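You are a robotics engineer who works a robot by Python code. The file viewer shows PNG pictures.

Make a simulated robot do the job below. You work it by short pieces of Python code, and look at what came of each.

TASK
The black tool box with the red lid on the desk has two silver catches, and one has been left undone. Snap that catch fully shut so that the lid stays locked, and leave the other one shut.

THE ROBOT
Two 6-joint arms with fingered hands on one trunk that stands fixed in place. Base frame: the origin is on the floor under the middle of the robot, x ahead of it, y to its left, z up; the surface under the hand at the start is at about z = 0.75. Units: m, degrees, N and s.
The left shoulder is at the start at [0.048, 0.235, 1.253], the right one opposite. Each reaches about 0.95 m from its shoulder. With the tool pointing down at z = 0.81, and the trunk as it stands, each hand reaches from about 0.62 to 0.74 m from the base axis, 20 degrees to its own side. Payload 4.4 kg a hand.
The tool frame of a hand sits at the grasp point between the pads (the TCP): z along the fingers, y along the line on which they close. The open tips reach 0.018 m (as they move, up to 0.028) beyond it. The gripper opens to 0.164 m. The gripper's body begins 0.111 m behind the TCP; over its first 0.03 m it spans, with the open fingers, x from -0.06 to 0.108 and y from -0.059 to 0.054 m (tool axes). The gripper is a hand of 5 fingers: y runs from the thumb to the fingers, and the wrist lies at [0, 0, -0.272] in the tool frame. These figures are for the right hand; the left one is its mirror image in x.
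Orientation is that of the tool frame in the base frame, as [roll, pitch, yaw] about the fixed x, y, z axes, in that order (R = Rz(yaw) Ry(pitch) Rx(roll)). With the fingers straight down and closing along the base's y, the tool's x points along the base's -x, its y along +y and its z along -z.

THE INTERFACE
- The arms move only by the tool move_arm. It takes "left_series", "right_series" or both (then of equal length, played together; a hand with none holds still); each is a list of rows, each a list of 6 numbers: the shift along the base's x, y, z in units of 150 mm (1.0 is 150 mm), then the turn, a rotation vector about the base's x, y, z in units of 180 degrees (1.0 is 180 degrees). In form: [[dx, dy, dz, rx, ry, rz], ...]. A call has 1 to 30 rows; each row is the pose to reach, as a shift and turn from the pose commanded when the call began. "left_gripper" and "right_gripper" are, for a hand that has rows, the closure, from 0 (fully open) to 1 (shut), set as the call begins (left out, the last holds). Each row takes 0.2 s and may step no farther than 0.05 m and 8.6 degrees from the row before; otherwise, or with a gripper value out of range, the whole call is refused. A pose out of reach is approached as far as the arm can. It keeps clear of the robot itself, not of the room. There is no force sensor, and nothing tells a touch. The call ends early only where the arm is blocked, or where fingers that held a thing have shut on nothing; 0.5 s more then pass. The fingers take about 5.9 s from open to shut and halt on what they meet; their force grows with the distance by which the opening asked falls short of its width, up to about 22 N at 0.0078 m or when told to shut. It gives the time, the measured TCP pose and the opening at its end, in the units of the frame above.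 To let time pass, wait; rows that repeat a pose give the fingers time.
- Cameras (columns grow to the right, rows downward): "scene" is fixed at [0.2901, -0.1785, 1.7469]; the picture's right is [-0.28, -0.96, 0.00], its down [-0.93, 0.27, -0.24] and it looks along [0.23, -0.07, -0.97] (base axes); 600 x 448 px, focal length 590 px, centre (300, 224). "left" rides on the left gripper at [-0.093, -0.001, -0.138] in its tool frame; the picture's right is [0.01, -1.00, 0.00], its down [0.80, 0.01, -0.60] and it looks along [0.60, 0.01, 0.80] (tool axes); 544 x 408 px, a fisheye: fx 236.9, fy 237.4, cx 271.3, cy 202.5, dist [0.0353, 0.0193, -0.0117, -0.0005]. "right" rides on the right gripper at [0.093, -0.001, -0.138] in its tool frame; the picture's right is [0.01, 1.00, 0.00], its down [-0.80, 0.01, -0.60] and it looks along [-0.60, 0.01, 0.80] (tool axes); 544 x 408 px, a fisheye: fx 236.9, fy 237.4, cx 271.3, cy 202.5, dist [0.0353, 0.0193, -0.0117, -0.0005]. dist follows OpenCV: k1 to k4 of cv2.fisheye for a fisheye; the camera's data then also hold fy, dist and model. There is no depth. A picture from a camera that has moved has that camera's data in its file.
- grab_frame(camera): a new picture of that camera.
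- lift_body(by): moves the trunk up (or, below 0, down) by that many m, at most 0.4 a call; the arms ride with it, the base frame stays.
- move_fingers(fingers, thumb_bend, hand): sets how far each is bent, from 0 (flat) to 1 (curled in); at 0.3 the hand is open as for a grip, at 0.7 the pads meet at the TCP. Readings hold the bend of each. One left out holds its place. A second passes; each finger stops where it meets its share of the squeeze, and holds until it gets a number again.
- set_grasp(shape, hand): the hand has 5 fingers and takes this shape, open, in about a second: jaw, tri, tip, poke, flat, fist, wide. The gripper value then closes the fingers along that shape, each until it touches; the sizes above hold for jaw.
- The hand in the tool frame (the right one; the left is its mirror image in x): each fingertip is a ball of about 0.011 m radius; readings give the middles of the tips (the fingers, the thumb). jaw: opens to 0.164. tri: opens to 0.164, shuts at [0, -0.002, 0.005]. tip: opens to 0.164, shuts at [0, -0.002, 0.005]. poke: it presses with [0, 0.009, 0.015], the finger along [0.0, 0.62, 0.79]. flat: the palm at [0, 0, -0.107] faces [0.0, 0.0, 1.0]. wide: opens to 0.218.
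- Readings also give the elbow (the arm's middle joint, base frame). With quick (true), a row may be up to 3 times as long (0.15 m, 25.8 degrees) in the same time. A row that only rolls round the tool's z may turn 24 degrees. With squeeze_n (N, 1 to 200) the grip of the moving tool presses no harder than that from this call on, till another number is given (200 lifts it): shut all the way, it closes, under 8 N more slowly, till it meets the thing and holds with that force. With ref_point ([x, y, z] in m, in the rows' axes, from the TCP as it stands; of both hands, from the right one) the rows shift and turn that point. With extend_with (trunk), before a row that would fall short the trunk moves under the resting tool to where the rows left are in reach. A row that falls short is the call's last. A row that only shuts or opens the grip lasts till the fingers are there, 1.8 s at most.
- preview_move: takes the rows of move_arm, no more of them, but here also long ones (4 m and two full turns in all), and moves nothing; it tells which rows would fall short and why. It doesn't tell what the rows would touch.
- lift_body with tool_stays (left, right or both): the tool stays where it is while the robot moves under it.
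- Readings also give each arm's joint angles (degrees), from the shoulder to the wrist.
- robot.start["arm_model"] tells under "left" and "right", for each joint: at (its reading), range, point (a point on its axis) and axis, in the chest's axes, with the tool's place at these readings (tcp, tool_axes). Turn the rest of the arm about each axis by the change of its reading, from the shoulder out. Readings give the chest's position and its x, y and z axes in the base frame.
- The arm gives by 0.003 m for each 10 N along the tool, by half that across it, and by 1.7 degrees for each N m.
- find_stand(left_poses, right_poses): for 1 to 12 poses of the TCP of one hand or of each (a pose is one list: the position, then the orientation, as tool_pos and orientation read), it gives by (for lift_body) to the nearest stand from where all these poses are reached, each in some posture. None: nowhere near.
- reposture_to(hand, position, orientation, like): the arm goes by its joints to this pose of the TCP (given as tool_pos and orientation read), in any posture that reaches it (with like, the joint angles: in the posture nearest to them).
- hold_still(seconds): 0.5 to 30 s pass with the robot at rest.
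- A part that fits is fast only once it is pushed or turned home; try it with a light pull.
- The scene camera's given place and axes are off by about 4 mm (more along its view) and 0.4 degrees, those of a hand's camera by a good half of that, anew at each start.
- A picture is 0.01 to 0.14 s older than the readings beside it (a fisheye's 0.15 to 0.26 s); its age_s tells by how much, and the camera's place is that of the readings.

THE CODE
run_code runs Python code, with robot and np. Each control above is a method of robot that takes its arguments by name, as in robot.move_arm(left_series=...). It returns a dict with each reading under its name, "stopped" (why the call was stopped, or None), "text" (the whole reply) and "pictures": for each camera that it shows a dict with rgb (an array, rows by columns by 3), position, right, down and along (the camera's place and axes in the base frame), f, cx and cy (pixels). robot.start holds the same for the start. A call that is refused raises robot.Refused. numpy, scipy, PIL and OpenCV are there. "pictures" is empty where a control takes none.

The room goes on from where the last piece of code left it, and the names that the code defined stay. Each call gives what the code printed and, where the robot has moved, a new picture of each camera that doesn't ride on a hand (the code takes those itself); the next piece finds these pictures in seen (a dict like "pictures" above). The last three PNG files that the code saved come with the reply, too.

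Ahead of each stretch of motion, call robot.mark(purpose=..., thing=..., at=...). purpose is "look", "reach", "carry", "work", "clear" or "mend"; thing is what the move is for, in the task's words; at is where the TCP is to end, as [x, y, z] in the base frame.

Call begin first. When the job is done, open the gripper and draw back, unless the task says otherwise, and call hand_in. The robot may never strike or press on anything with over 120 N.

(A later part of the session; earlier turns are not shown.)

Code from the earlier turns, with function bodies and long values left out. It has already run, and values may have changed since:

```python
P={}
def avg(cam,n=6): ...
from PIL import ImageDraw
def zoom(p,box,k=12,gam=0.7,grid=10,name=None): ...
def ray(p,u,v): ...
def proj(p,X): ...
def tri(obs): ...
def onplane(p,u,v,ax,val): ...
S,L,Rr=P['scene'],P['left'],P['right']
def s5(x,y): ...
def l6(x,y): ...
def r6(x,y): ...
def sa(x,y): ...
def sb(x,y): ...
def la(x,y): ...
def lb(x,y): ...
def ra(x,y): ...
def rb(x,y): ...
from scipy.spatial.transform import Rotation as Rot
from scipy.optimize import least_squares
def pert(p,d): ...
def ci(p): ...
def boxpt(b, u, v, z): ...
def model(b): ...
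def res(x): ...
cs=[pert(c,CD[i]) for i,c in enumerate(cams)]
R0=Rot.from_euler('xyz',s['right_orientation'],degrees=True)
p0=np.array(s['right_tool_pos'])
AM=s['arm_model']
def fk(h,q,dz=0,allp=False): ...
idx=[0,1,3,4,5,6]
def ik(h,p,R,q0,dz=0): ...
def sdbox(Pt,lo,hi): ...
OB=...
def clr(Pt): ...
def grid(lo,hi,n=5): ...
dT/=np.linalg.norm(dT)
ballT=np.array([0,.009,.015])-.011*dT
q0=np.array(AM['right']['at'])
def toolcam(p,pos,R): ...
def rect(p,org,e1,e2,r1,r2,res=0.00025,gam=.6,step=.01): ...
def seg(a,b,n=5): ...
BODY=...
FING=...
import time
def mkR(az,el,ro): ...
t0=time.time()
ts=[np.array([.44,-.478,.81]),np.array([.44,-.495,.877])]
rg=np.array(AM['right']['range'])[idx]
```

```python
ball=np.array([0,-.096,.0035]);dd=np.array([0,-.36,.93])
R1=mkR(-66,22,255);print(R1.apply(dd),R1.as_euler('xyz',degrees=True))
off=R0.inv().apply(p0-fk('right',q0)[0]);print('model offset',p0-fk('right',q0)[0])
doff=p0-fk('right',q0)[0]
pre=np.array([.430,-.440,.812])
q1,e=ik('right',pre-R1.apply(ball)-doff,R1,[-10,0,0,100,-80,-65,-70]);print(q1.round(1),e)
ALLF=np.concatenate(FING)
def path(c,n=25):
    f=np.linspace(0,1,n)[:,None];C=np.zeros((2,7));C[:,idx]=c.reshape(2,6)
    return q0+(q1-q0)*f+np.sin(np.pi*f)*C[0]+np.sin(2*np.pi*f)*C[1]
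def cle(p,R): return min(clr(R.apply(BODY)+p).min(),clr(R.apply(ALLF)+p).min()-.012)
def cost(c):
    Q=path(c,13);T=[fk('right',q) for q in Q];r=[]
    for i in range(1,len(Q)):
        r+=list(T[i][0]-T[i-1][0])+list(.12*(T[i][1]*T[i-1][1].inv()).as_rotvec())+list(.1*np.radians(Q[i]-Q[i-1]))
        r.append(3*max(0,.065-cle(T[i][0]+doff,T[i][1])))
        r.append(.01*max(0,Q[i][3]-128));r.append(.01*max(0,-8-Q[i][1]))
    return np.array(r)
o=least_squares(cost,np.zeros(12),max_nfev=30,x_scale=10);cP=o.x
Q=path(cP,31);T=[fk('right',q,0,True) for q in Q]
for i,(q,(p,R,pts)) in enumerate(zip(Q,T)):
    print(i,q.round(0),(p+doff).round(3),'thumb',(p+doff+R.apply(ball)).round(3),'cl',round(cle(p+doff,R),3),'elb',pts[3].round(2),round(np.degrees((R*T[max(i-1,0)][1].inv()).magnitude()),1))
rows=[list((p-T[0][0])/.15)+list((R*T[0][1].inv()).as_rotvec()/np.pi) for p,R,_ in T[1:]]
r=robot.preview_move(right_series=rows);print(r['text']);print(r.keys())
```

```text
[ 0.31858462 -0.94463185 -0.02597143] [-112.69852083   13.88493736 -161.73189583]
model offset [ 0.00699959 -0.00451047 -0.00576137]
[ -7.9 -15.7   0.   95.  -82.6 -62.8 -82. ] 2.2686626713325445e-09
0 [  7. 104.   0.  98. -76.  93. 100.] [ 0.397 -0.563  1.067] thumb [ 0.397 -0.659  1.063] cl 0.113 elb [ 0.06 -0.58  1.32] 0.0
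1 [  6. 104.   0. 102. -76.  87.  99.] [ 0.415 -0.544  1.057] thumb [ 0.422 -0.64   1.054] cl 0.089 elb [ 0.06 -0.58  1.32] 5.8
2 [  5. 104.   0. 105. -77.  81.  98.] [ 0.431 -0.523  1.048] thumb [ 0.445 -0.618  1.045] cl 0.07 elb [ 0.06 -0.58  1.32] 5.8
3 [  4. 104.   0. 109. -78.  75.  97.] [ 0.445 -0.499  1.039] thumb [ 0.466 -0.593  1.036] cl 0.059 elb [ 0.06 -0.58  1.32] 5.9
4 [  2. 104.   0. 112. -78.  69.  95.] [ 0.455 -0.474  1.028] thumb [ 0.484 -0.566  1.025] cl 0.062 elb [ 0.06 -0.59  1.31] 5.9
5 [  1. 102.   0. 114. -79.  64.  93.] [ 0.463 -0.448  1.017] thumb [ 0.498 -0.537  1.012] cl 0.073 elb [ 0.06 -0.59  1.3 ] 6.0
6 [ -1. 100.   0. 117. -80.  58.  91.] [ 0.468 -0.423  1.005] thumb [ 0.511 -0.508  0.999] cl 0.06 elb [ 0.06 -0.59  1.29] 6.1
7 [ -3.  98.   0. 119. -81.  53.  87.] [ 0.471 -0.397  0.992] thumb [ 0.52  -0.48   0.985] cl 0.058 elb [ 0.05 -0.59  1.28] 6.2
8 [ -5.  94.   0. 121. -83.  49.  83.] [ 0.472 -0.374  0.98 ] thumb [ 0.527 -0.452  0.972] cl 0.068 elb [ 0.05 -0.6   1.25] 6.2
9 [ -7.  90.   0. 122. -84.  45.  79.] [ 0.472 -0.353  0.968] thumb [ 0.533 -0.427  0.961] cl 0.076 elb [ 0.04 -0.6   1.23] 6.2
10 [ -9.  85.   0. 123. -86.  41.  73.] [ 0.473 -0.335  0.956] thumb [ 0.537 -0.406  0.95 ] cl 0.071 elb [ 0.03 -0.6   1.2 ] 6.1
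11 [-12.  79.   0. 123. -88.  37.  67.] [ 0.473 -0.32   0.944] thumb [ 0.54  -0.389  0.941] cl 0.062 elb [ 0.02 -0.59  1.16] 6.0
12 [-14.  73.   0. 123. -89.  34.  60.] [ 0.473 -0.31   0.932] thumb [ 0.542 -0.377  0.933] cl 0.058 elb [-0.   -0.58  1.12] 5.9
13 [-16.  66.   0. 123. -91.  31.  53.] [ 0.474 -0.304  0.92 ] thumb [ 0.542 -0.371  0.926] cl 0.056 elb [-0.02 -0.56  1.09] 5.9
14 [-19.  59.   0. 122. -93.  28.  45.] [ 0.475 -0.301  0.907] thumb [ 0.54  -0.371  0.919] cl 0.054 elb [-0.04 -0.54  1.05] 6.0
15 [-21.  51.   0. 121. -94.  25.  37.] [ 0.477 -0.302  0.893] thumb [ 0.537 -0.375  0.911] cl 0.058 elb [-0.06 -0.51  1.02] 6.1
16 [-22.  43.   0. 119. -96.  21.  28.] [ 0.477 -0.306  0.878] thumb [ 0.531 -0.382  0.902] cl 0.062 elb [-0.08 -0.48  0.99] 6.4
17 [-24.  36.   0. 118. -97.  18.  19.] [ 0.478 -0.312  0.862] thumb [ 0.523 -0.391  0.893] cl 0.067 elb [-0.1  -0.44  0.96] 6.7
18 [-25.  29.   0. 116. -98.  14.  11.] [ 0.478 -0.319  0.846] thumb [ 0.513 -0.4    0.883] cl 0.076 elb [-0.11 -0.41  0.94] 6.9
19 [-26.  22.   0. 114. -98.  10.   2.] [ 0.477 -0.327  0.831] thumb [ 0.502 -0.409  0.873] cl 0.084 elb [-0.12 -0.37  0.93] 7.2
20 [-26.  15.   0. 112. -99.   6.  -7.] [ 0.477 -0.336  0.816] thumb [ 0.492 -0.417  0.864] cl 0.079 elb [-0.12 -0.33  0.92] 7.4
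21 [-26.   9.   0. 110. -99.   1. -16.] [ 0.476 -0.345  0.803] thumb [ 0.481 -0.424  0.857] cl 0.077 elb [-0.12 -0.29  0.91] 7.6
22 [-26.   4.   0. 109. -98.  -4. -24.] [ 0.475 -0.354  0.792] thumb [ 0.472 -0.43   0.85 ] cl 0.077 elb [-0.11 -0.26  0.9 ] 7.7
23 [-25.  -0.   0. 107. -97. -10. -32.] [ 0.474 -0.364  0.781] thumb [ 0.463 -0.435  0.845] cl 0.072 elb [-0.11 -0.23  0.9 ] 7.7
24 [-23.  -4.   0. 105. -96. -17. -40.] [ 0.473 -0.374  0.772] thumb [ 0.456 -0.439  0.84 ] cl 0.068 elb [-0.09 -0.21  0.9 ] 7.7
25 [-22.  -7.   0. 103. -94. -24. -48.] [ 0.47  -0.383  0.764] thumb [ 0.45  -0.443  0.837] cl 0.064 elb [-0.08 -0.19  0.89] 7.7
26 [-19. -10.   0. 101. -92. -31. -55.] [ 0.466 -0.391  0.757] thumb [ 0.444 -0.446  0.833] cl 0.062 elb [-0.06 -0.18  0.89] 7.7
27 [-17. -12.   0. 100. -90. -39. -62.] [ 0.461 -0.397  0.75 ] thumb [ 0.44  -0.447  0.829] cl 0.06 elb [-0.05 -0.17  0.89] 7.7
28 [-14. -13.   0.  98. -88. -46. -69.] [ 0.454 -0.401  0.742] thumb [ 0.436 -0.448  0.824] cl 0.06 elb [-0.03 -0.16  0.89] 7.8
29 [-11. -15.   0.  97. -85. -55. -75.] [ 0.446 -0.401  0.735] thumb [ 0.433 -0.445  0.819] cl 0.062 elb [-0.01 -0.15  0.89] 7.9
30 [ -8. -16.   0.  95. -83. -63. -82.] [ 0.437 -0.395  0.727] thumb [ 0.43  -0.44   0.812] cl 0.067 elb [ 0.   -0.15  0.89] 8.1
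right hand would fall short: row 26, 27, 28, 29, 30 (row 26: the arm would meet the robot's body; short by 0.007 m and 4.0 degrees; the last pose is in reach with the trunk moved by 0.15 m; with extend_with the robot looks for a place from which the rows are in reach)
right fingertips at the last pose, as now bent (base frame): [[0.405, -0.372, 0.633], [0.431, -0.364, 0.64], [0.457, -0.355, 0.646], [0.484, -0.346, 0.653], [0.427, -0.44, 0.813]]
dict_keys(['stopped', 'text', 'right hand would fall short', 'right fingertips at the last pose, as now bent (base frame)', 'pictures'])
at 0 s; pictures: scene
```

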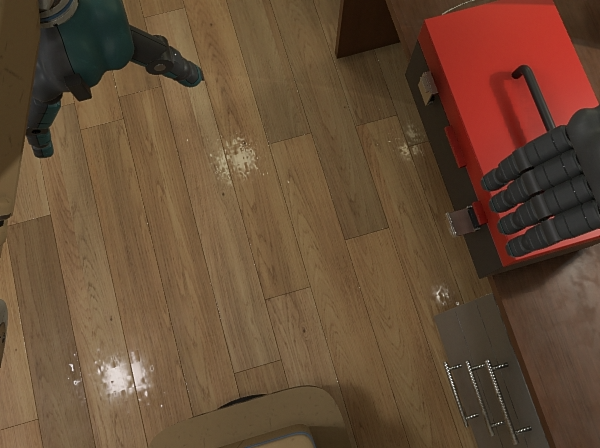

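```python
pre=np.array([.432,-.455,.806])
for az in [-55,-48,-40]:
  for el in [10,20,30,38]:
    for ro in [225,250,275]:
        R1=mkR(az,el,ro);o_=[]
        for t in [pre,ts[0],np.array([.44,-.465,.86]),ts[1]]:
            q,e=ik('right',t-R1.apply(ball)-doff,R1,[-10,0,0,100,-70,-50,-70]);o_.append(q)
        oth=np.concatenate(FING[:4])
        cl=min(min(clr(R1.apply(BODY-ball)+t).min(),clr(R1.apply(oth-ball)+t).min()-.012) for t in ts)
        print(az,el,ro,R1.apply(dd).round(2),round(cl,3),o_[0].round(0),[round(q[1]) for q in o_],o_[-1].round(0))
```

```text
-55 10 225 [ 0.34 -0.93  0.09] 0.098 [ -8. -11.   0.  88. -96. -52. -40.] [-11, -8, -12, -7] [ -8.  -7.   0. 102. -81. -53. -57.]
-55 10 250 [ 0.46 -0.87  0.17] 0.066 [-12.  -9.   0.  88. -98. -51. -59.] [-9, -6, -10, -5] [-13.  -5.   0. 102. -82. -51. -77.]
-55 10 275 [ 0.59 -0.78  0.19] 0.017 [-17.  -7.   0.  91. -97. -49. -82.] [-7, -4, -7, -2] [ -18.   -2.    0.  105.  -81.  -49. -100.]
-55 20 225 [ 0.34 -0.93 -0.08] 0.117 [ -9. -13.   0.  98. -79. -52. -58.] [-13, -9, -13, -8] [ -8.  -8.   0. 110. -65. -58. -73.]
-55 20 250 [ 0.47 -0.88 -0.  ] 0.093 [-14. -12.   0.  99. -80. -49. -79.] [-12, -8, -13, -7] [-13.  -7.   0. 112. -65. -55. -95.]
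-55 20 275 [ 0.6  -0.8   0.02] 0.043 [ -20.  -10.    0.  102.  -79.  -47. -103.] [-10, -6, -10, -3] [ -19.   -3.    0.  115.  -63.  -54. -118.]
-55 30 225 [ 0.33 -0.91 -0.24] 0.119 [ -9. -14.   0. 106. -63. -59. -75.] [-14, -9, -13, -6] [ -5.  -6.   0. 117. -51. -70. -85.]
-55 30 250 [ 0.46 -0.87 -0.17] 0.099 [-15. -14.   0. 108. -63. -55. -97.] [-14, -8, -13, -6] [ -12.   -6.    0.  119.  -51.  -66. -108.]
-55 30 275 [ 0.59 -0.79 -0.15] 0.061 [ -20.  -12.    0.  112.  -60.  -52. -122.] [-12, -6, -11, -2] [ -17.   -2.    0.  123.  -47.  -65. -131.]
-55 38 225 [ 0.3  -0.87 -0.37] 0.119 [ -7. -12.   0. 112. -51. -68. -83.] [-12, -6, -10, -2] [ -2.  -2.   0. 121. -42. -83. -89.]
-55 38 250 [ 0.44 -0.84 -0.31] 0.097 [ -13.  -13.    0.  114.  -51.  -64. -108.] [-13, -7, -11, -2] [  -9.   -2.    0.  124.  -41.  -78. -114.]
-55 38 275 [ 0.57 -0.76 -0.29] 0.075 [ -19.  -11.    0.  118.  -48.  -62. -133.] [-11, -4, -8, 2] [ -15.    2.    0.  128.  -37.  -78. -137.]
-48 10 225 [ 0.45 -0.88  0.09] 0.1 [-13. -11.   0.  93. -97. -43. -40.] [-11, -7, -11, -6] [-13.  -6.   0. 107. -78. -44. -59.]
-48 10 250 [ 0.56 -0.81  0.17] 0.066 [-16.  -8.   0.  92. -99. -42. -58.] [-8, -4, -8, -3] [-17.  -3.   0. 106. -79. -43. -78.]
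-48 10 275 [ 0.68 -0.71  0.19] 0.01 [-20.  -5.   0.  94. -98. -41. -81.] [-5, -1, -4, 1] [ -22.    1.    0.  108.  -77.  -42. -100.]
-48 20 225 [ 0.45 -0.88 -0.08] 0.106 [-15. -13.   0. 103. -76. -43. -63.] [-13, -9, -13, -7] [-13.  -7.   0. 115. -59. -51. -79.]
-48 20 250 [ 0.57 -0.82 -0.  ] 0.087 [-19. -11.   0. 103. -77. -41. -83.] [-11, -6, -11, -4] [-18.  -4.   0. 115. -59. -48. -99.]
-48 20 275 [ 0.69 -0.72  0.02] 0.033 [ -23.   -7.    0.  105.  -74.  -39. -106.] [-7, -2, -6, 1] [ -23.    1.    0.  117.  -56.  -48. -121.]
-48 30 225 [ 0.43 -0.86 -0.24] 0.108 [-14. -14.   0. 111. -57. -52. -82.] [-14, -8, -13, -4] [-10.  -4.   0. 122. -45. -65. -90.]
-48 30 250 [ 0.56 -0.81 -0.17] 0.088 [ -19.  -12.    0.  112.  -56.  -48. -104.] [-12, -6, -11, -3] [ -16.   -3.    0.  123.  -43.  -61. -113.]
-48 30 275 [ 0.68 -0.71 -0.15] 0.051 [ -24.   -8.    0.  114.  -52.  -47. -128.] [-8, -2, -6, 3] [ -22.    3.    0.  125.  -39.  -61. -134.]
-48 38 225 [ 0.41 -0.83 -0.37] 0.108 [-12. -12.   0. 116. -46. -63. -91.] [-12, -6, -9, 0] [ -6.  -0.   0. 125. -35. -79. -94.]
-48 38 250 [ 0.54 -0.78 -0.31] 0.086 [ -18.  -11.    0.  118.  -44.  -59. -115.] [-11, -5, -9, 1] [ -13.    1.    0.  128.  -34.  -75. -118.]
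-48 38 275 [ 0.66 -0.69 -0.29] 0.064 [ -23.   -7.    0.  121.  -40.  -58. -138.] [-7, 0, -3, 8] [ -19.    8.    0.  131.  -29.  -74. -138.]
-40 10 225 [ 0.57 -0.81  0.09] 0.087 [-18.  -9.   0.  97. -98. -33. -39.] [-9, -5, -9, -3] [-18.  -3.   0. 111. -72. -35. -62.]
-40 10 250 [ 0.67 -0.72  0.17] 0.066 [ -21.   -5.    0.   95. -100.  -33.  -56.] [-5, -1, -5, 1] [-22.   1.   0. 109. -75. -34. -79.]
-40 10 275 [ 0.77 -0.6   0.19] 0.001 [-24.  -1.   0.  96. -99. -33. -77.] [-1, 3, 1, 7] [-25.   7.   0. 109. -73. -35. -98.]
-40 20 225 [ 0.57 -0.81 -0.08] 0.093 [-20. -11.   0. 107. -68. -34. -69.] [-11, -6, -11, -3] [-18.  -3.   0. 119. -49. -44. -85.]
-40 20 250 [ 0.68 -0.73 -0.  ] 0.075 [-24.  -7.   0. 106. -70. -32. -87.] [-7, -3, -7, 1] [ -23.    1.    0.  118.  -50.  -42. -103.]
-40 20 275 [ 0.78 -0.62  0.02] 0.021 [ -27.   -2.    0.  107.  -68.  -32. -109.] [-2, 3, 0, 8] [ -27.    8.    0.  119.  -48.  -42. -122.]
-40 30 225 [ 0.55 -0.79 -0.24] 0.096 [-19. -12.   0. 115. -47. -45. -91.] [-12, -5, -10, -1] [-16.  -1.   0. 126. -35. -60. -96.]
-40 30 250 [ 0.67 -0.72 -0.17] 0.075 [ -24.   -8.    0.  115.  -46.  -42. -112.] [-8, -2, -6, 3] [ -21.    3.    0.  126.  -33.  -56. -117.]
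-40 30 275 [ 0.77 -0.61 -0.15] 0.04 [ -28.   -2.    0.  117.  -42.  -41. -133.] [-2, 4, 1, 12] [ -26.   12.    0.  127.  -30.  -56. -135.]
-40 38 225 [ 0.52 -0.77 -0.37] 0.096 [-17. -10.   0. 120. -37. -58. -99.] [-10, -3, -6, 4] [-12.   4.   0. 130. -26. -75. -99.]
-40 38 250 [ 0.64 -0.7  -0.31] 0.074 [ -22.   -7.    0.  121.  -34.  -54. -122.] [-7, 0, -3, 8] [ -18.    8.    0.  131.  -24.  -71. -120.]
-40 38 275 [ 0.75 -0.59 -0.29] 0.052 [ -27.    0.    0.  123.  -30.  -53. -143.] [0, 7, 5, 17] [ -24.   17.    0.  132.  -19.  -69. -138.]
at 0 s; pictures: none, as the robot has not moved
```

```python
for az in [-92,-85,-78]:
  for el in [12,22,32]:
    for ro in [225,250,275]:
        R1=mkR(az,el,ro);o_=[];ps=[]
        for t in [pre,ts[0],np.array([.44,-.465,.86]),ts[1]]:
            q,e=ik('right',t-R1.apply(ball)-doff,R1,[10,0,0,80,-70,-80,-70]);o_.append(q)
            ps.append([float(v) for v in list(t-R1.apply(ball))+list(R1.as_euler('xyz',degrees=True))])
        r=robot.find_stand(right_poses=ps)
        print(az,el,ro,R1.apply(dd).round(2),o_[0].round(0),[round(q[1]) for q in o_],o_[-1].round(0),r['text'][:100])
```

```text
-92 12 225 [-0.29 -0.95  0.06] [ 26.  -2.   0.  52. -76. -97. -28.] [-2, 0, -1, 2] [ 23.   2.   0.  69. -75. -98. -42.] by: -0.2
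-92 12 250 [-0.16 -0.98  0.14] [ 20.  -4.   0.  56. -79. -96. -52.] [-4, -2, -4, 0] [ 17.  -0.   0.  73. -78. -96. -66.] by: -0.2
-92 12 275 [-0.   -0.98  0.16] [ 12.  -6.   0.  64. -82. -95. -79.] [-6, -4, -6, -3] [ 10.  -3.   0.  81. -80. -95. -93.] by: 0.0
-92 22 225 [-0.29 -0.95 -0.11] [ 23.  -3.   0.  65. -68. -97. -37.] [-3, 0, -1, 2] [  22.    2.    0.   78.  -66. -100.  -49.] by: -0.1
-92 22 250 [-0.16 -0.98 -0.03] [ 17.  -5.   0.  69. -72. -96. -61.] [-5, -2, -4, -1] [ 17.  -1.   0.  82. -69. -99. -74.] by: -0.1
-92 22 275 [-0.   -1.   -0.02] [ 10.  -8.   0.  77. -75. -94. -88.] [-8, -5, -8, -4] [  10.   -4.    0.   90.  -72.  -97. -100.] by: 0.0
-92 32 225 [-0.29 -0.91 -0.28] [  21.   -2.    0.   75.  -59. -100.  -44.] [-2, 1, 0, 4] [  23.    4.    0.   85.  -55. -105.  -54.] by: -0.1
-92 32 250 [-0.16 -0.96 -0.21] [ 16.  -5.   0.  79. -63. -98. -69.] [-5, -2, -4, 1] [  17.    1.    0.   90.  -59. -104.  -79.] by: -0.1
-92 32 275 [-0.   -0.98 -0.19] [  9.  -8.   0.  87. -67. -96. -96.] [-8, -5, -7, -3] [  11.   -3.    0.   98.  -62. -103. -107.] by: 0.0
-85 12 225 [-0.17 -0.98  0.06] [ 19.  -5.   0.  62. -82. -90. -33.] [-5, -2, -4, -1] [ 17.  -1.   0.  77. -78. -90. -47.] by: -0.2
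-85 12 250 [-0.04 -0.99  0.14] [ 13.  -6.   0.  65. -84. -89. -56.] [-6, -4, -6, -3] [ 11.  -3.   0.  80. -80. -89. -70.] by: -0.1
-85 12 275 [ 0.12 -0.98  0.16] [  6.  -8.   0.  72. -87. -87. -82.] [-8, -5, -8, -5] [  4.  -5.   0.  87. -83. -86. -96.] by: 0.0
-85 22 225 [-0.17 -0.98 -0.11] [ 16.  -5.   0.  73. -73. -90. -42.] [-5, -2, -4, 0] [ 17.  -0.   0.  86. -68. -94. -54.] by: -0.1
-85 22 250 [-0.04 -1.   -0.03] [ 11.  -8.   0.  77. -76. -88. -66.] [-8, -5, -7, -3] [ 11.  -3.   0.  89. -71. -91. -78.] by: 0.0
-85 22 275 [ 0.12 -0.99 -0.02] [  4. -10.   0.  83. -78. -86. -92.] [-10, -7, -10, -6] [   4.   -6.    0.   96.  -73.  -89. -105.] by: 0.1
-85 32 225 [-0.17 -0.94 -0.28] [ 16.  -5.   0.  83. -62. -94. -50.] [-5, -1, -3, 2] [  18.    2.    0.   92.  -57. -100.  -60.] by: -0.1
-85 32 250 [-0.04 -0.97 -0.21] [ 10.  -8.   0.  86. -66. -91. -75.] [-8, -4, -7, -2] [ 12.  -2.   0.  97. -60. -98. -85.] by: 0.0
-85 32 275 [ 0.12 -0.97 -0.19] [   3.  -11.    0.   93.  -69.  -88. -101.] [-11, -7, -10, -5] [   5.   -5.    0.  104.  -63.  -95. -112.] by: 0.1
-78 12 225 [-0.05 -0.99  0.06] [ 12.  -7.   0.  70. -86. -82. -37.] [-7, -4, -7, -3] [ 11.  -3.   0.  84. -80. -82. -50.] by: 0.0
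-78 12 250 [ 0.08 -0.98  0.14] [  7.  -8.   0.  72. -88. -80. -59.] [-8, -5, -8, -4] [  5.  -4.   0.  87. -82. -80. -73.] by: 0.0
-78 12 275 [ 0.24 -0.96  0.16] [ -0.  -9.   0.  78. -90. -78. -84.] [-9, -6, -10, -6] [ -2.  -6.   0.  93. -83. -78. -98.] by: 0.0
-78 22 225 [-0.05 -0.99 -0.11] [ 10.  -8.   0.  81. -76. -83. -47.] [-8, -5, -7, -3] [ 11.  -3.   0.  93. -69. -86. -59.] by: 0.0
-78 22 250 [ 0.09 -0.99 -0.03] [  4. -10.   0.  83. -78. -80. -70.] [-10, -7, -10, -5] [  5.  -5.   0.  96. -72. -83. -83.] by: 0.1
-78 22 275 [ 0.24 -0.97 -0.02] [ -3. -12.   0.  89. -80. -77. -96.] [-12, -8, -12, -7] [  -2.   -7.    0.  102.  -73.  -81. -109.] by: 0.1
-78 32 225 [-0.06 -0.96 -0.28] [ 10.  -7.   0.  89. -64. -87. -56.] [-7, -4, -6, -1] [ 13.  -1.   0.  99. -58. -94. -66.] by: 0.0
-78 32 250 [ 0.08 -0.97 -0.21] [  4. -10.   0.  93. -67. -83. -80.] [-10, -6, -9, -4] [  6.  -4.   0. 103. -61. -91. -91.] by: 0.1
-78 32 275 [ 0.23 -0.95 -0.19] [  -3.  -13.    0.   99.  -69.  -80. -107.] [-13, -8, -12, -6] [  -0.   -6.    0.  110.  -62.  -88. -118.] by: 0.1
at 0 s; pictures: scene
```

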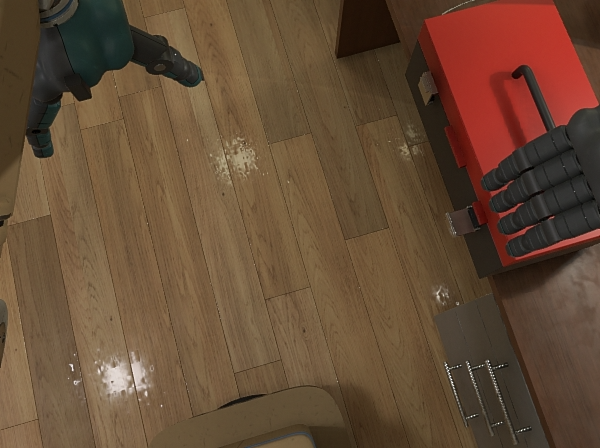

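```python
OB.append(([.418,-.52,.827],[.462,-.470,.853]))
# drawer handles
print('handles',[onplane(cs[0],u,v,1,yy) for u,v in [(447,364),(487,361)] for yy in(-.52,-.55)])
print('cab',tri([(cs[0],433,316),(cs[1],372,132)]),'handle',tri([(cs[0],447,364),(cs[1],368,163)]),tri([(cs[0],466,362),(cs[1],381,186)]))
R1=mkR(-40,15,255);print(R1.apply(dd))
pre=np.array([.400,-.452,.815])
q1,e=ik('right',pre-R1.apply(ball)-doff,R1,[-20,0,0,100,-80,-35,-70]);print(q1.round(1),e)
def cost(c):
    Q=path(c,15);T=[fk('right',q) for q in Q];r=[]
    for i in range(1,len(Q)):
        r+=list(T[i][0]-T[i-1][0])+list(.15*(T[i][1]*T[i-1][1].inv()).as_rotvec())+list(.1*np.radians(Q[i]-Q[i-1]))
        r.append(3*max(0,min(.06,.015+.015*(14-i))-cle(T[i][0]+doff,T[i][1])))
        r.append(.01*max(0,Q[i][3]-128));r.append(.02*max(0,-6-Q[i][1]))
    return np.array(r)
o=least_squares(cost,cP,max_nfev=30,x_scale=10);cP=o.x
Q=path(cP,25);T=[fk('right',q,0,True) for q in Q]
for i,(q,(p,R,pts)) in enumerate(zip(Q,T)):
    print(i,q.round(0),(p+doff).round(3),'thumb',(p+doff+R.apply(ball)).round(3),'cl',round(cle(p+doff,R),3),'elb',pts[3].round(2),round(np.degrees((R*T[max(i-1,0)][1].inv()).magnitude()),1))
rows=[list((p-T[0][0])/.15)+list((R*T[0][1].inv()).as_rotvec()/np.pi) for p,R,_ in T[1:]]
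ext=[list((np.array(t)-R1.apply(ball)-p0)/.15)+rows[-1][3:] for t in [[.44,-.478,.81],[.44,-.468,.85],[.44,-.48,.875],[.44,-.505,.878]]]
r=robot.preview_move(right_series=rows+ext);print(r['text'])
print('cam',pre+R1.apply(np.array([.093,0,-.138])-ball),'wrist',pre+R1.apply(np.array([0,0,-.272])-ball))
```

```text
handles [array([ 0.2104, -0.52  ,  0.3284]), array([ 0.2034, -0.55  ,  0.2033]), array([ 0.2116, -0.52  ,  0.6319]), array([ 0.2048, -0.55  ,  0.5335])]
cab (array([ 0.3341, -0.6015,  0.0276]), [array([ 0.7, -0.7]), array([-0.5,  0.1])]) handle (array([ 0.2   , -0.5633,  0.1456]), [array([-0.1,  0.2]), array([ 0.1, -0. ])]) (array([ 0.204 , -0.5487,  0.3767]), [array([-0.9,  0.9]), array([ 0.6, -0.2])])
[ 0.69719852 -0.70665016  0.09518286]
[-28.6  -7.8   0.  105.3 -87.9 -28.4 -74.5] 1.866418317165661e-08
0 [  7. 104.   0.  98. -76.  93. 100.] [ 0.397 -0.563  1.067] thumb [ 0.397 -0.659  1.063] cl 0.113 elb [ 0.06 -0.58  1.32] 0.0
1 [  7. 104.   0. 103. -77.  88. 100.] [ 0.41  -0.541  1.057] thumb [ 0.419 -0.636  1.056] cl 0.091 elb [ 0.06 -0.58  1.32] 6.3
2 [  6. 104.   0. 108. -79.  83.  99.] [ 0.421 -0.516  1.045] thumb [ 0.438 -0.611  1.047] cl 0.074 elb [ 0.06 -0.58  1.32] 6.4
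3 [  4. 103.   0. 113. -81.  78.  98.] [ 0.429 -0.49   1.032] thumb [ 0.455 -0.582  1.034] cl 0.064 elb [ 0.06 -0.59  1.31] 6.5
4 [  3. 102.   0. 117. -84.  73.  97.] [ 0.434 -0.462  1.016] thumb [ 0.47  -0.551  1.019] cl 0.069 elb [ 0.06 -0.59  1.3 ] 6.7
5 [  1. 100.   0. 121. -87.  69.  94.] [ 0.437 -0.435  0.997] thumb [ 0.482 -0.519  1.   ] cl 0.061 elb [ 0.06 -0.59  1.29] 7.0
6 [ -1.  97.   0. 124. -90.  64.  91.] [ 0.439 -0.407  0.977] thumb [ 0.492 -0.487  0.98 ] cl 0.05 elb [ 0.06 -0.59  1.27] 7.3
7 [ -4.  92.   0. 126. -94.  59.  87.] [ 0.44  -0.381  0.957] thumb [ 0.501 -0.455  0.96 ] cl 0.06 elb [ 0.05 -0.6   1.24] 7.4
8 [ -7.  87.   0. 128. -98.  55.  81.] [ 0.44  -0.357  0.936] thumb [ 0.507 -0.425  0.942] cl 0.068 elb [ 0.04 -0.6   1.21] 7.4
9 [ -11.   80.    0.  129. -102.   50.   75.] [ 0.44  -0.336  0.916] thumb [ 0.511 -0.4    0.925] cl 0.059 elb [ 0.02 -0.59  1.17] 7.2
10 [ -14.   73.    0.  129. -107.   46.   67.] [ 0.439 -0.321  0.897] thumb [ 0.513 -0.381  0.911] cl 0.058 elb [-0.   -0.58  1.13] 6.9
11 [ -18.   65.    0.  128. -111.   42.   59.] [ 0.438 -0.311  0.877] thumb [ 0.512 -0.37   0.898] cl 0.059 elb [-0.03 -0.56  1.09] 6.6
12 [ -22.   57.    0.  127. -115.   37.   50.] [ 0.436 -0.307  0.858] thumb [ 0.507 -0.365  0.886] cl 0.057 elb [-0.06 -0.54  1.05] 6.4
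13 [ -25.   48.    0.  126. -118.   33.   40.] [ 0.432 -0.307  0.838] thumb [ 0.498 -0.367  0.874] cl 0.055 elb [-0.09 -0.5   1.01] 6.4
14 [ -29.   40.    0.  124. -121.   28.   30.] [ 0.426 -0.31   0.818] thumb [ 0.486 -0.371  0.863] cl 0.063 elb [-0.12 -0.46  0.99] 6.5
15 [ -31.   32.    0.  122. -122.   24.   20.] [ 0.42  -0.315  0.8  ] thumb [ 0.471 -0.376  0.853] cl 0.076 elb [-0.14 -0.42  0.97] 6.7
16 [ -34.   25.    0.  120. -123.   19.    9.] [ 0.414 -0.321  0.785] thumb [ 0.457 -0.381  0.846] cl 0.076 elb [-0.16 -0.38  0.95] 6.9
17 [ -35.   18.    0.  118. -122.   14.   -2.] [ 0.409 -0.328  0.773] thumb [ 0.443 -0.387  0.842] cl 0.071 elb [-0.17 -0.34  0.95] 7.1
18 [ -36.   12.    0.  115. -120.    8.  -13.] [ 0.406 -0.337  0.766] thumb [ 0.432 -0.392  0.84 ] cl 0.066 elb [-0.18 -0.3   0.94] 7.3
19 [ -36.    7.    0.  113. -117.    3.  -23.] [ 0.405 -0.348  0.762] thumb [ 0.423 -0.4    0.841] cl 0.058 elb [-0.17 -0.27  0.93] 7.3
20 [ -35.    3.    0.  112. -113.   -3.  -34.] [ 0.405 -0.362  0.76 ] thumb [ 0.416 -0.409  0.843] cl 0.049 elb [-0.17 -0.24  0.93] 7.3
21 [ -34.   -1.    0.  110. -108.   -9.  -44.] [ 0.405 -0.377  0.757] thumb [ 0.41  -0.42   0.843] cl 0.039 elb [-0.16 -0.22  0.92] 7.2
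22 [ -33.   -3.    0.  108. -101.  -16.  -54.] [ 0.403 -0.393  0.752] thumb [ 0.406 -0.432  0.839] cl 0.028 elb [-0.15 -0.21  0.92] 7.1
23 [-31.  -6.   0. 107. -95. -22. -64.] [ 0.4   -0.406  0.742] thumb [ 0.402 -0.443  0.831] cl 0.019 elb [-0.13 -0.2   0.91] 7.0
24 [-29.  -8.   0. 105. -88. -28. -75.] [ 0.395 -0.415  0.726] thumb [ 0.4   -0.452  0.815] cl 0.017 elb [-0.12 -0.19  0.91] 7.2
right hand would fall short: row 24 (row 24: the arm would meet the robot's body; short by 0.007 m and 3.0 degrees; another posture of the arm reaches the last pose; with extend_with the robot looks for a place from which the rows are in reach)
right fingertips at the last pose, as now bent (base frame): [[0.405, -0.468, 0.692], [0.425, -0.448, 0.699], [0.443, -0.428, 0.706], [0.463, -0.408, 0.713], [0.437, -0.505, 0.879]]
cam [ 0.23036959 -0.39449439  0.73880368] wrist [ 0.19373199 -0.24648562  0.79673543]
at 0 s; pictures: scene
```

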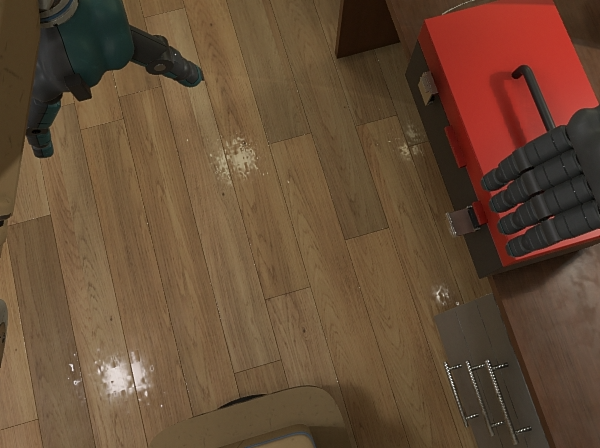

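```python
print('desk edge',onplane(cs[2],281,70,2,.75),onplane(cs[0],492,277,2,.75),onplane(cs[0],550,447,2,.75),'thing',onplane(cs[1],434,267,2,.75),'wall',onplane(cs[1],320,282,2,0))
R1=mkR(-39,20,267);print(R1.apply(dd))
pre=np.array([.408,-.456,.812])
q1,e=ik('right',pre-R1.apply(ball)-doff,R1,[-20,0,0,100,-80,-35,-70]);print(q1.round(1),e)
def cost(c):
    Q=path(c,15);T=[fk('right',q) for q in Q];r=[]
    for i in range(1,len(Q)):
        r+=list(T[i][0]-T[i-1][0])+list(.15*(T[i][1]*T[i-1][1].inv()).as_rotvec())+list(.1*np.radians(Q[i]-Q[i-1]))
        r.append(3*max(0,min(.055,.015+.015*(14-i))-cle(T[i][0]+doff,T[i][1])))
        r.append(.01*max(0,Q[i][3]-128));r.append(.02*max(0,-4-Q[i][1]))
    return np.array(r)
o=least_squares(cost,cP,max_nfev=30,x_scale=10);cP=o.x
Q=path(cP,25);T=[fk('right',q,0,True) for q in Q]
for i,(q,(p,R,pts)) in enumerate(zip(Q,T)):
    print(i,q.round(0),(p+doff).round(3),'thumb',(p+doff+R.apply(ball)).round(3),'cl',round(cle(p+doff,R),3),'elb',pts[3].round(2),round(np.degrees((R*T[max(i-1,0)][1].inv()).magnitude()),1))
rows=[list((p-T[0][0])/.15)+list((R*T[0][1].inv()).as_rotvec()/np.pi) for p,R,_ in T[1:]]
wp=[[.44,-.478,.81],[.44,-.465,.85],[.44,-.48,.875],[.44,-.505,.878]]
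ext=[list((np.array(t)-R1.apply(ball)-p0)/.15)+rows[-1][3:] for t in wp]
r=robot.preview_move(right_series=rows+ext);print(r['text'])
for t in wp: print(np.array(t)+R1.apply(FING[0][-1]-ball))
I=zoom(L,(400,200,544,360),k=6,grid=20);d=ImageDraw.Draw(I)
for _,_,pts in T:
    u,v=proj(L,pts[3]);d.ellipse([(u-400)*6-3,(v-200)*6-3,(u-400)*6+3,(v-200)*6+3],fill=(0,255,0))
I.save('l.png')
```

```text
desk edge [ 0.3456 -0.5432  0.75  ] [ 0.3487 -0.5417  0.75  ] [ 0.0662 -0.5333  0.75  ] thing [ 0.0645 -0.6975  0.75  ] wall [-1.0961 -0.4788  0.    ]
[ 0.76285856 -0.64199445  0.019747  ]
[ -30.4   -4.1    0.   109.9  -68.5  -29.1 -101.9] 7.188441549576027e-09
0 [  7. 104.   0.  98. -76.  93. 100.] [ 0.397 -0.563  1.067] thumb [ 0.397 -0.659  1.063] cl 0.113 elb [ 0.06 -0.58  1.32] 0.0
1 [  6. 106.   0. 103. -76.  87.  98.] [ 0.408 -0.541  1.059] thumb [ 0.419 -0.637  1.059] cl 0.094 elb [ 0.06 -0.58  1.33] 7.1
2 [  4. 107.   0. 108. -77.  81.  97.] [ 0.416 -0.517  1.049] thumb [ 0.437 -0.61   1.051] cl 0.078 elb [ 0.06 -0.58  1.34] 7.0
3 [  1. 108.   0. 113. -78.  75.  94.] [ 0.421 -0.49   1.035] thumb [ 0.452 -0.581  1.038] cl 0.068 elb [ 0.06 -0.58  1.34] 7.1
4 [ -1. 108.   0. 117. -79.  69.  91.] [ 0.421 -0.463  1.016] thumb [ 0.463 -0.55   1.019] cl 0.072 elb [ 0.06 -0.58  1.34] 7.2
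5 [ -4. 107.   0. 121. -80.  63.  88.] [ 0.419 -0.436  0.994] thumb [ 0.471 -0.517  0.996] cl 0.057 elb [ 0.06 -0.58  1.33] 7.4
6 [ -7. 105.   0. 124. -83.  58.  83.] [ 0.414 -0.41   0.97 ] thumb [ 0.475 -0.485  0.971] cl 0.044 elb [ 0.05 -0.58  1.32] 7.6
7 [-11. 102.   0. 126. -85.  53.  78.] [ 0.408 -0.386  0.945] thumb [ 0.477 -0.453  0.946] cl 0.057 elb [ 0.05 -0.59  1.29] 7.7
8 [-14.  97.   0. 128. -88.  48.  71.] [ 0.402 -0.363  0.921] thumb [ 0.477 -0.424  0.923] cl 0.062 elb [ 0.03 -0.6   1.26] 7.7
9 [-19.  90.   0. 128. -92.  43.  64.] [ 0.396 -0.345  0.898] thumb [ 0.475 -0.399  0.903] cl 0.051 elb [ 0.02 -0.6   1.23] 7.5
10 [-23.  83.   0. 128. -95.  39.  55.] [ 0.391 -0.332  0.876] thumb [ 0.472 -0.382  0.887] cl 0.055 elb [-0.01 -0.59  1.19] 7.2
11 [-27.  75.   0. 128. -99.  34.  46.] [ 0.386 -0.324  0.855] thumb [ 0.466 -0.373  0.874] cl 0.046 elb [-0.04 -0.58  1.15] 7.0
12 [ -31.   66.    0.  127. -102.   30.   36.] [ 0.38  -0.323  0.835] thumb [ 0.458 -0.372  0.863] cl 0.053 elb [-0.08 -0.56  1.11] 7.0
13 [ -35.   57.    0.  125. -104.   26.   25.] [ 0.373 -0.327  0.815] thumb [ 0.446 -0.378  0.853] cl 0.063 elb [-0.12 -0.53  1.08] 7.2
14 [ -38.   49.    0.  124. -106.   22.   14.] [ 0.365 -0.334  0.797] thumb [ 0.43  -0.386  0.845] cl 0.068 elb [-0.15 -0.49  1.05] 7.5
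15 [ -41.   40.    0.  122. -107.   17.    2.] [ 0.357 -0.344  0.78 ] thumb [ 0.414 -0.396  0.838] cl 0.062 elb [-0.18 -0.45  1.02] 7.8
16 [ -42.   32.    0.  120. -107.   13.   -9.] [ 0.35  -0.354  0.766] thumb [ 0.398 -0.405  0.833] cl 0.056 elb [-0.2  -0.41  1.01] 8.1
17 [ -44.   24.    0.  118. -106.    8.  -21.] [ 0.346 -0.365  0.757] thumb [ 0.385 -0.412  0.83 ] cl 0.055 elb [-0.21 -0.36  0.99] 8.2
18 [ -44.   18.    0.  116. -103.    3.  -33.] [ 0.345 -0.376  0.75 ] thumb [ 0.376 -0.42   0.83 ] cl 0.054 elb [-0.22 -0.33  0.98] 8.1
19 [ -43.   12.    0.  115. -100.   -2.  -45.] [ 0.347 -0.388  0.747] thumb [ 0.371 -0.427  0.832] cl 0.052 elb [-0.21 -0.29  0.97] 7.9
20 [-42.   8.   0. 113. -95.  -7. -56.] [ 0.351 -0.401  0.746] thumb [ 0.371 -0.435  0.834] cl 0.047 elb [-0.2  -0.27  0.95] 7.5
21 [-39.   4.   0. 112. -89. -12. -68.] [ 0.358 -0.414  0.744] thumb [ 0.375 -0.443  0.834] cl 0.039 elb [-0.19 -0.25  0.94] 6.9
22 [-37.   1.   0. 111. -83. -18. -79.] [ 0.365 -0.424  0.741] thumb [ 0.383 -0.45   0.832] cl 0.029 elb [-0.17 -0.23  0.93] 6.2
23 [-34.  -2.   0. 111. -76. -23. -91.] [ 0.374 -0.43   0.734] thumb [ 0.394 -0.456  0.825] cl 0.017 elb [-0.15 -0.22  0.92] 5.7
24 [ -30.   -4.    0.  110.  -69.  -29. -102.] [ 0.383 -0.429  0.723] thumb [ 0.408 -0.456  0.812] cl 0.011 elb [-0.13 -0.21  0.91] 5.5
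every row is in reach
right fingertips at the last pose, as now bent (base frame): [[0.367, -0.49, 0.699], [0.386, -0.468, 0.7], [0.404, -0.447, 0.702], [0.422, -0.425, 0.703], [0.437, -0.505, 0.879]]
[ 0.37099176 -0.46464509  0.62932969]
[ 0.37099176 -0.45164509  0.66932969]
[ 0.37099176 -0.46664509  0.69432969]
[ 0.37099176 -0.49164509  0.69732969]
at 0 s; pictures: scene, l.png
```

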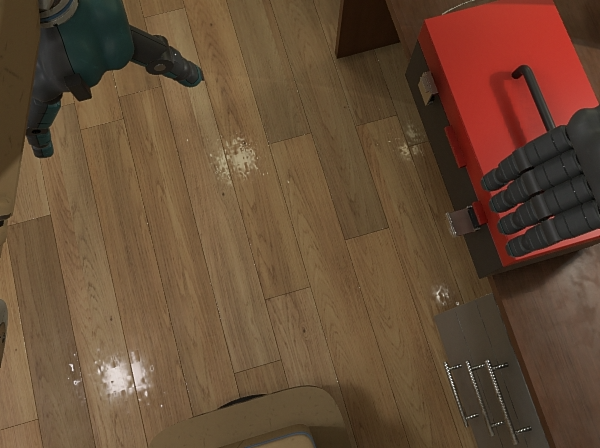

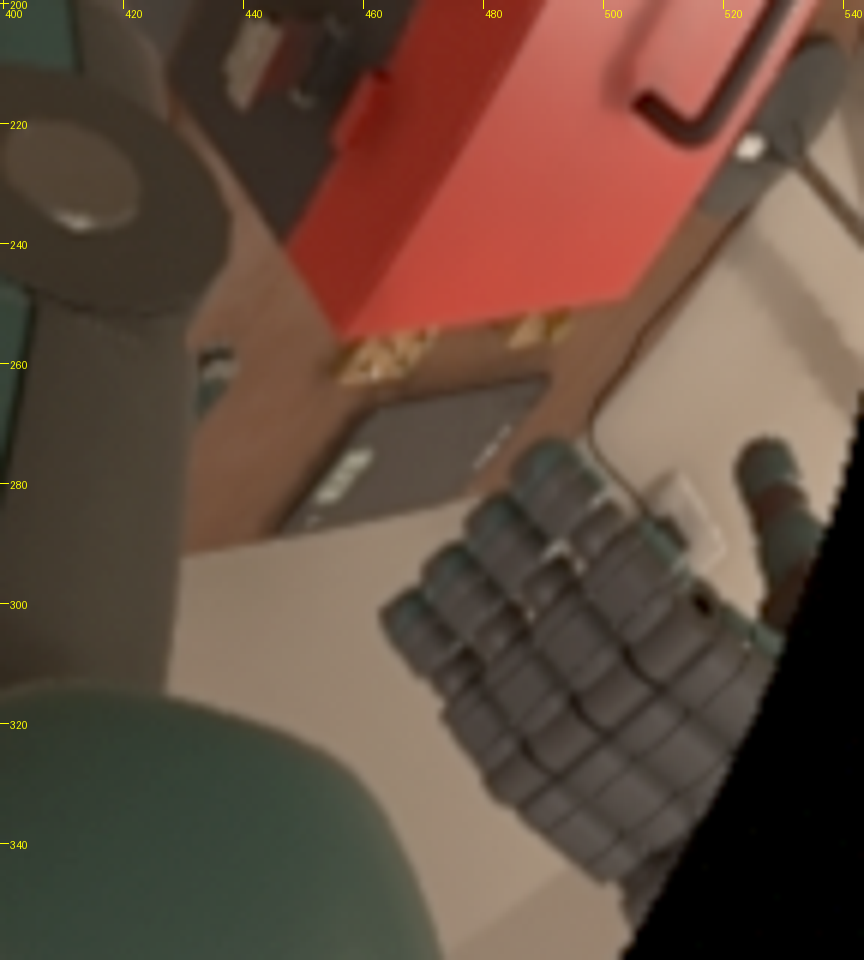

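```python
sh=np.array([-.004,0,-.004])
rows2=[list(np.array(r_[:3])+sh/.15*max(0,(i-15)/8))+r_[3:] for i,r_ in enumerate(rows)]
rows2=[[float(v) for v in r_] for r_ in rows2]
pv=robot.preview_move(right_series=rows2);print(pv['text'])
assert 'every row' in pv['text']
pc=p0+np.array(rows2[-1][:3])*.15;Rc=Rot.from_rotvec(np.array(rows2[-1][3:])*np.pi)*R0
robot.mark(purpose='reach',thing='the undone silver catch of the tool box',at=[float(v) for v in pc])
r=robot.move_arm(right_series=rows2);print(r['text'])
def state(r):
    p=np.array(r['right_tool_pos']);R=Rot.from_euler('xyz',r['right_orientation'],degrees=True)
    return p,R,p+R.apply(r['right_fingertips'][4])
print('thumb',state(r)[2],'cmd',pc+Rc.apply(ball))
P1={c:avg(c) for c in P}
zoom(P1['right'],(0,0,544,408),k=2,grid=50,name='r.png');zoom(P1['left'],(0,0,544,408),k=2,grid=50,name='l.png')
```

```text
every row is in reach
right fingertips at the last pose, as now bent (base frame): [[0.331, -0.441, 0.629], [0.35, -0.419, 0.63], [0.368, -0.398, 0.632], [0.386, -0.376, 0.633], [0.401, -0.456, 0.809]]
time: 6.1
left_tool_pos: [0.6635, -0.0505, 1.0951]
left_orientation: [179.9, 0.2, -180.0]
left_gripper_width: 0.1639
left_shape: jaw
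left_bend: [0.3, 0.3]
left_fingertips: [[-0.0429, 0.0925, 0.0061], [-0.0138, 0.094, 0.006], [0.014, 0.0926, 0.0069], [0.0422, 0.0935, 0.0064], [0.0002, -0.0969, 0.0024]]
left_joint angles: [100.1, -2.9, 0.0, 17.9, 20.0, -108.4, 118.2]
left_elbow: [0.3688, 0.0919, 1.2922]
right_tool_pos: [0.3749, -0.428, 0.7216]
right_orientation: [-110.5, 2.8, -130.2]
right_gripper_width: 0.1639
right_shape: jaw
right_bend: [0.3, 0.3]
right_fingertips: [[0.043, 0.0923, 0.007], [0.0141, 0.0927, 0.0069], [-0.0136, 0.0929, 0.0075], [-0.0423, 0.0929, 0.0071], [0.0002, -0.0956, 0.0041]]
right_joint angles: [-30.9, -3.8, 0.0, 109.5, -69.2, -28.9, -100.4]
right_elbow: [-0.1357, -0.2097, 0.9135]
right joints allow a turn about the tool's z of: [270.0, -70.0]
trunk travel left (down, up): [-0.482, 0.26]
chest position: [0.0122, -0.0029, 1.229]
chest axes: [[0.9996, 0.0001, -0.0293], [0.0, 1.0, 0.002], [0.0293, -0.002, 0.9996]]
thumb [ 0.40049792 -0.45552867  0.80959505] cmd [ 0.40435445 -0.45622212  0.80783317]
at 6 s; pictures: scene, r.png, l.png
```

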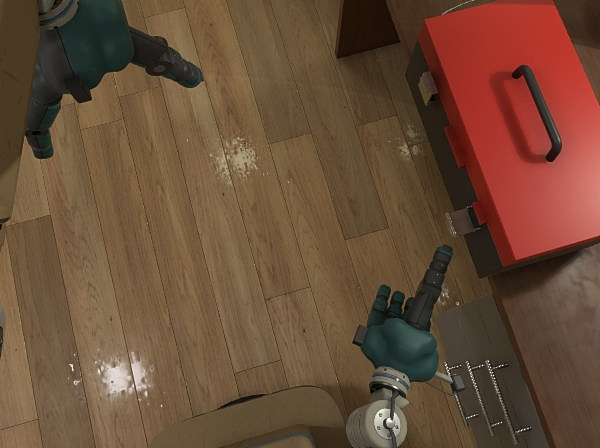

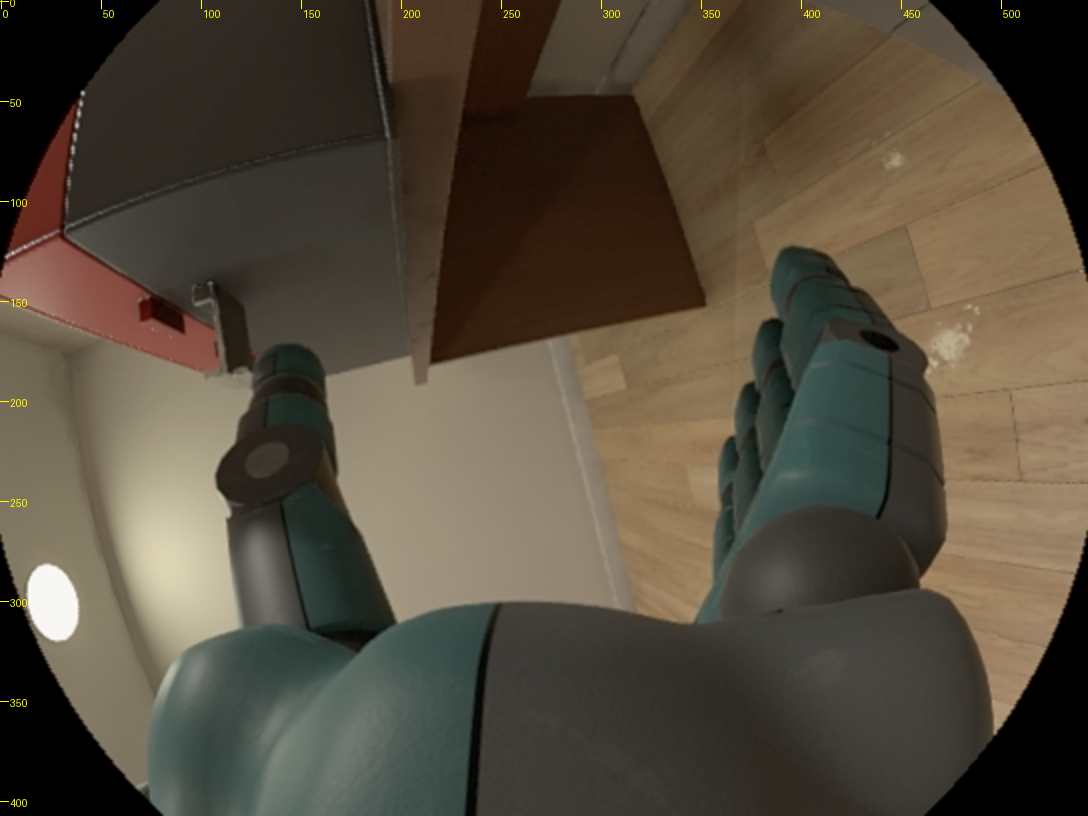

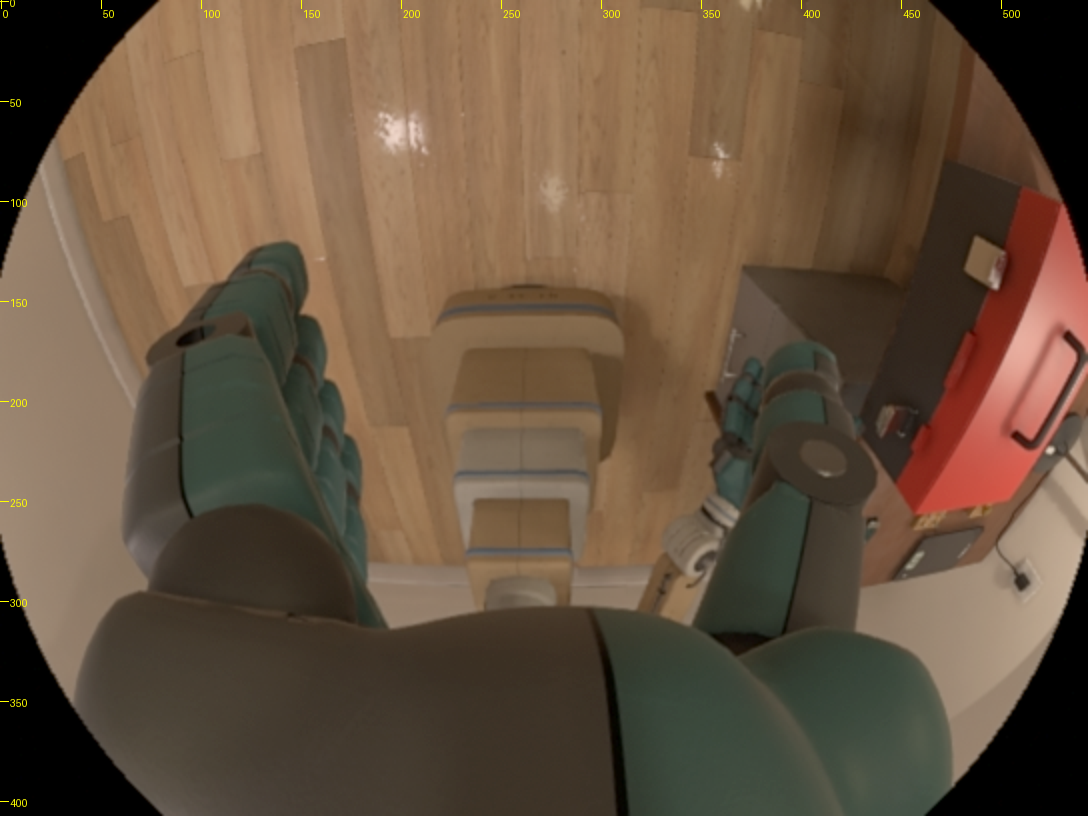

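```python
R_=P1['right']
print(R_['position'])
print('corner lid bot',onplane(R_,64/2-.5,234/2-.5,0,.3528),'box bot',onplane(R_,392/2-.5,137/2-.5,0,.3528))
rect(R_,[.420,0,0],[0,1,0],[0,0,1],(-.54,-.42),(.78,.91),res=.00015).save('a.png')
I=zoom(P1['scene'],(410,190,500,290),k=9);d=ImageDraw.Draw(I)
u,v=proj(cs[0],state(r)[2]);X,Y=(u-410+.5)*9,(v-190+.5)*9;rr=.0145/.95*590*9;d.ellipse([X-rr,Y-rr,X+rr,Y+rr],outline=(0,255,0));I.save('s.png')
zoom(R_,(55,125,175,215),k=9,name='r.png')
```

```text
[ 0.216  -0.4181  0.768 ]
corner lid bot [ 0.3528 -0.5179  0.8803] box bot [ 0.3528 -0.5179  0.7583]
at 6 s; pictures: a.png, s.png, r.png
```

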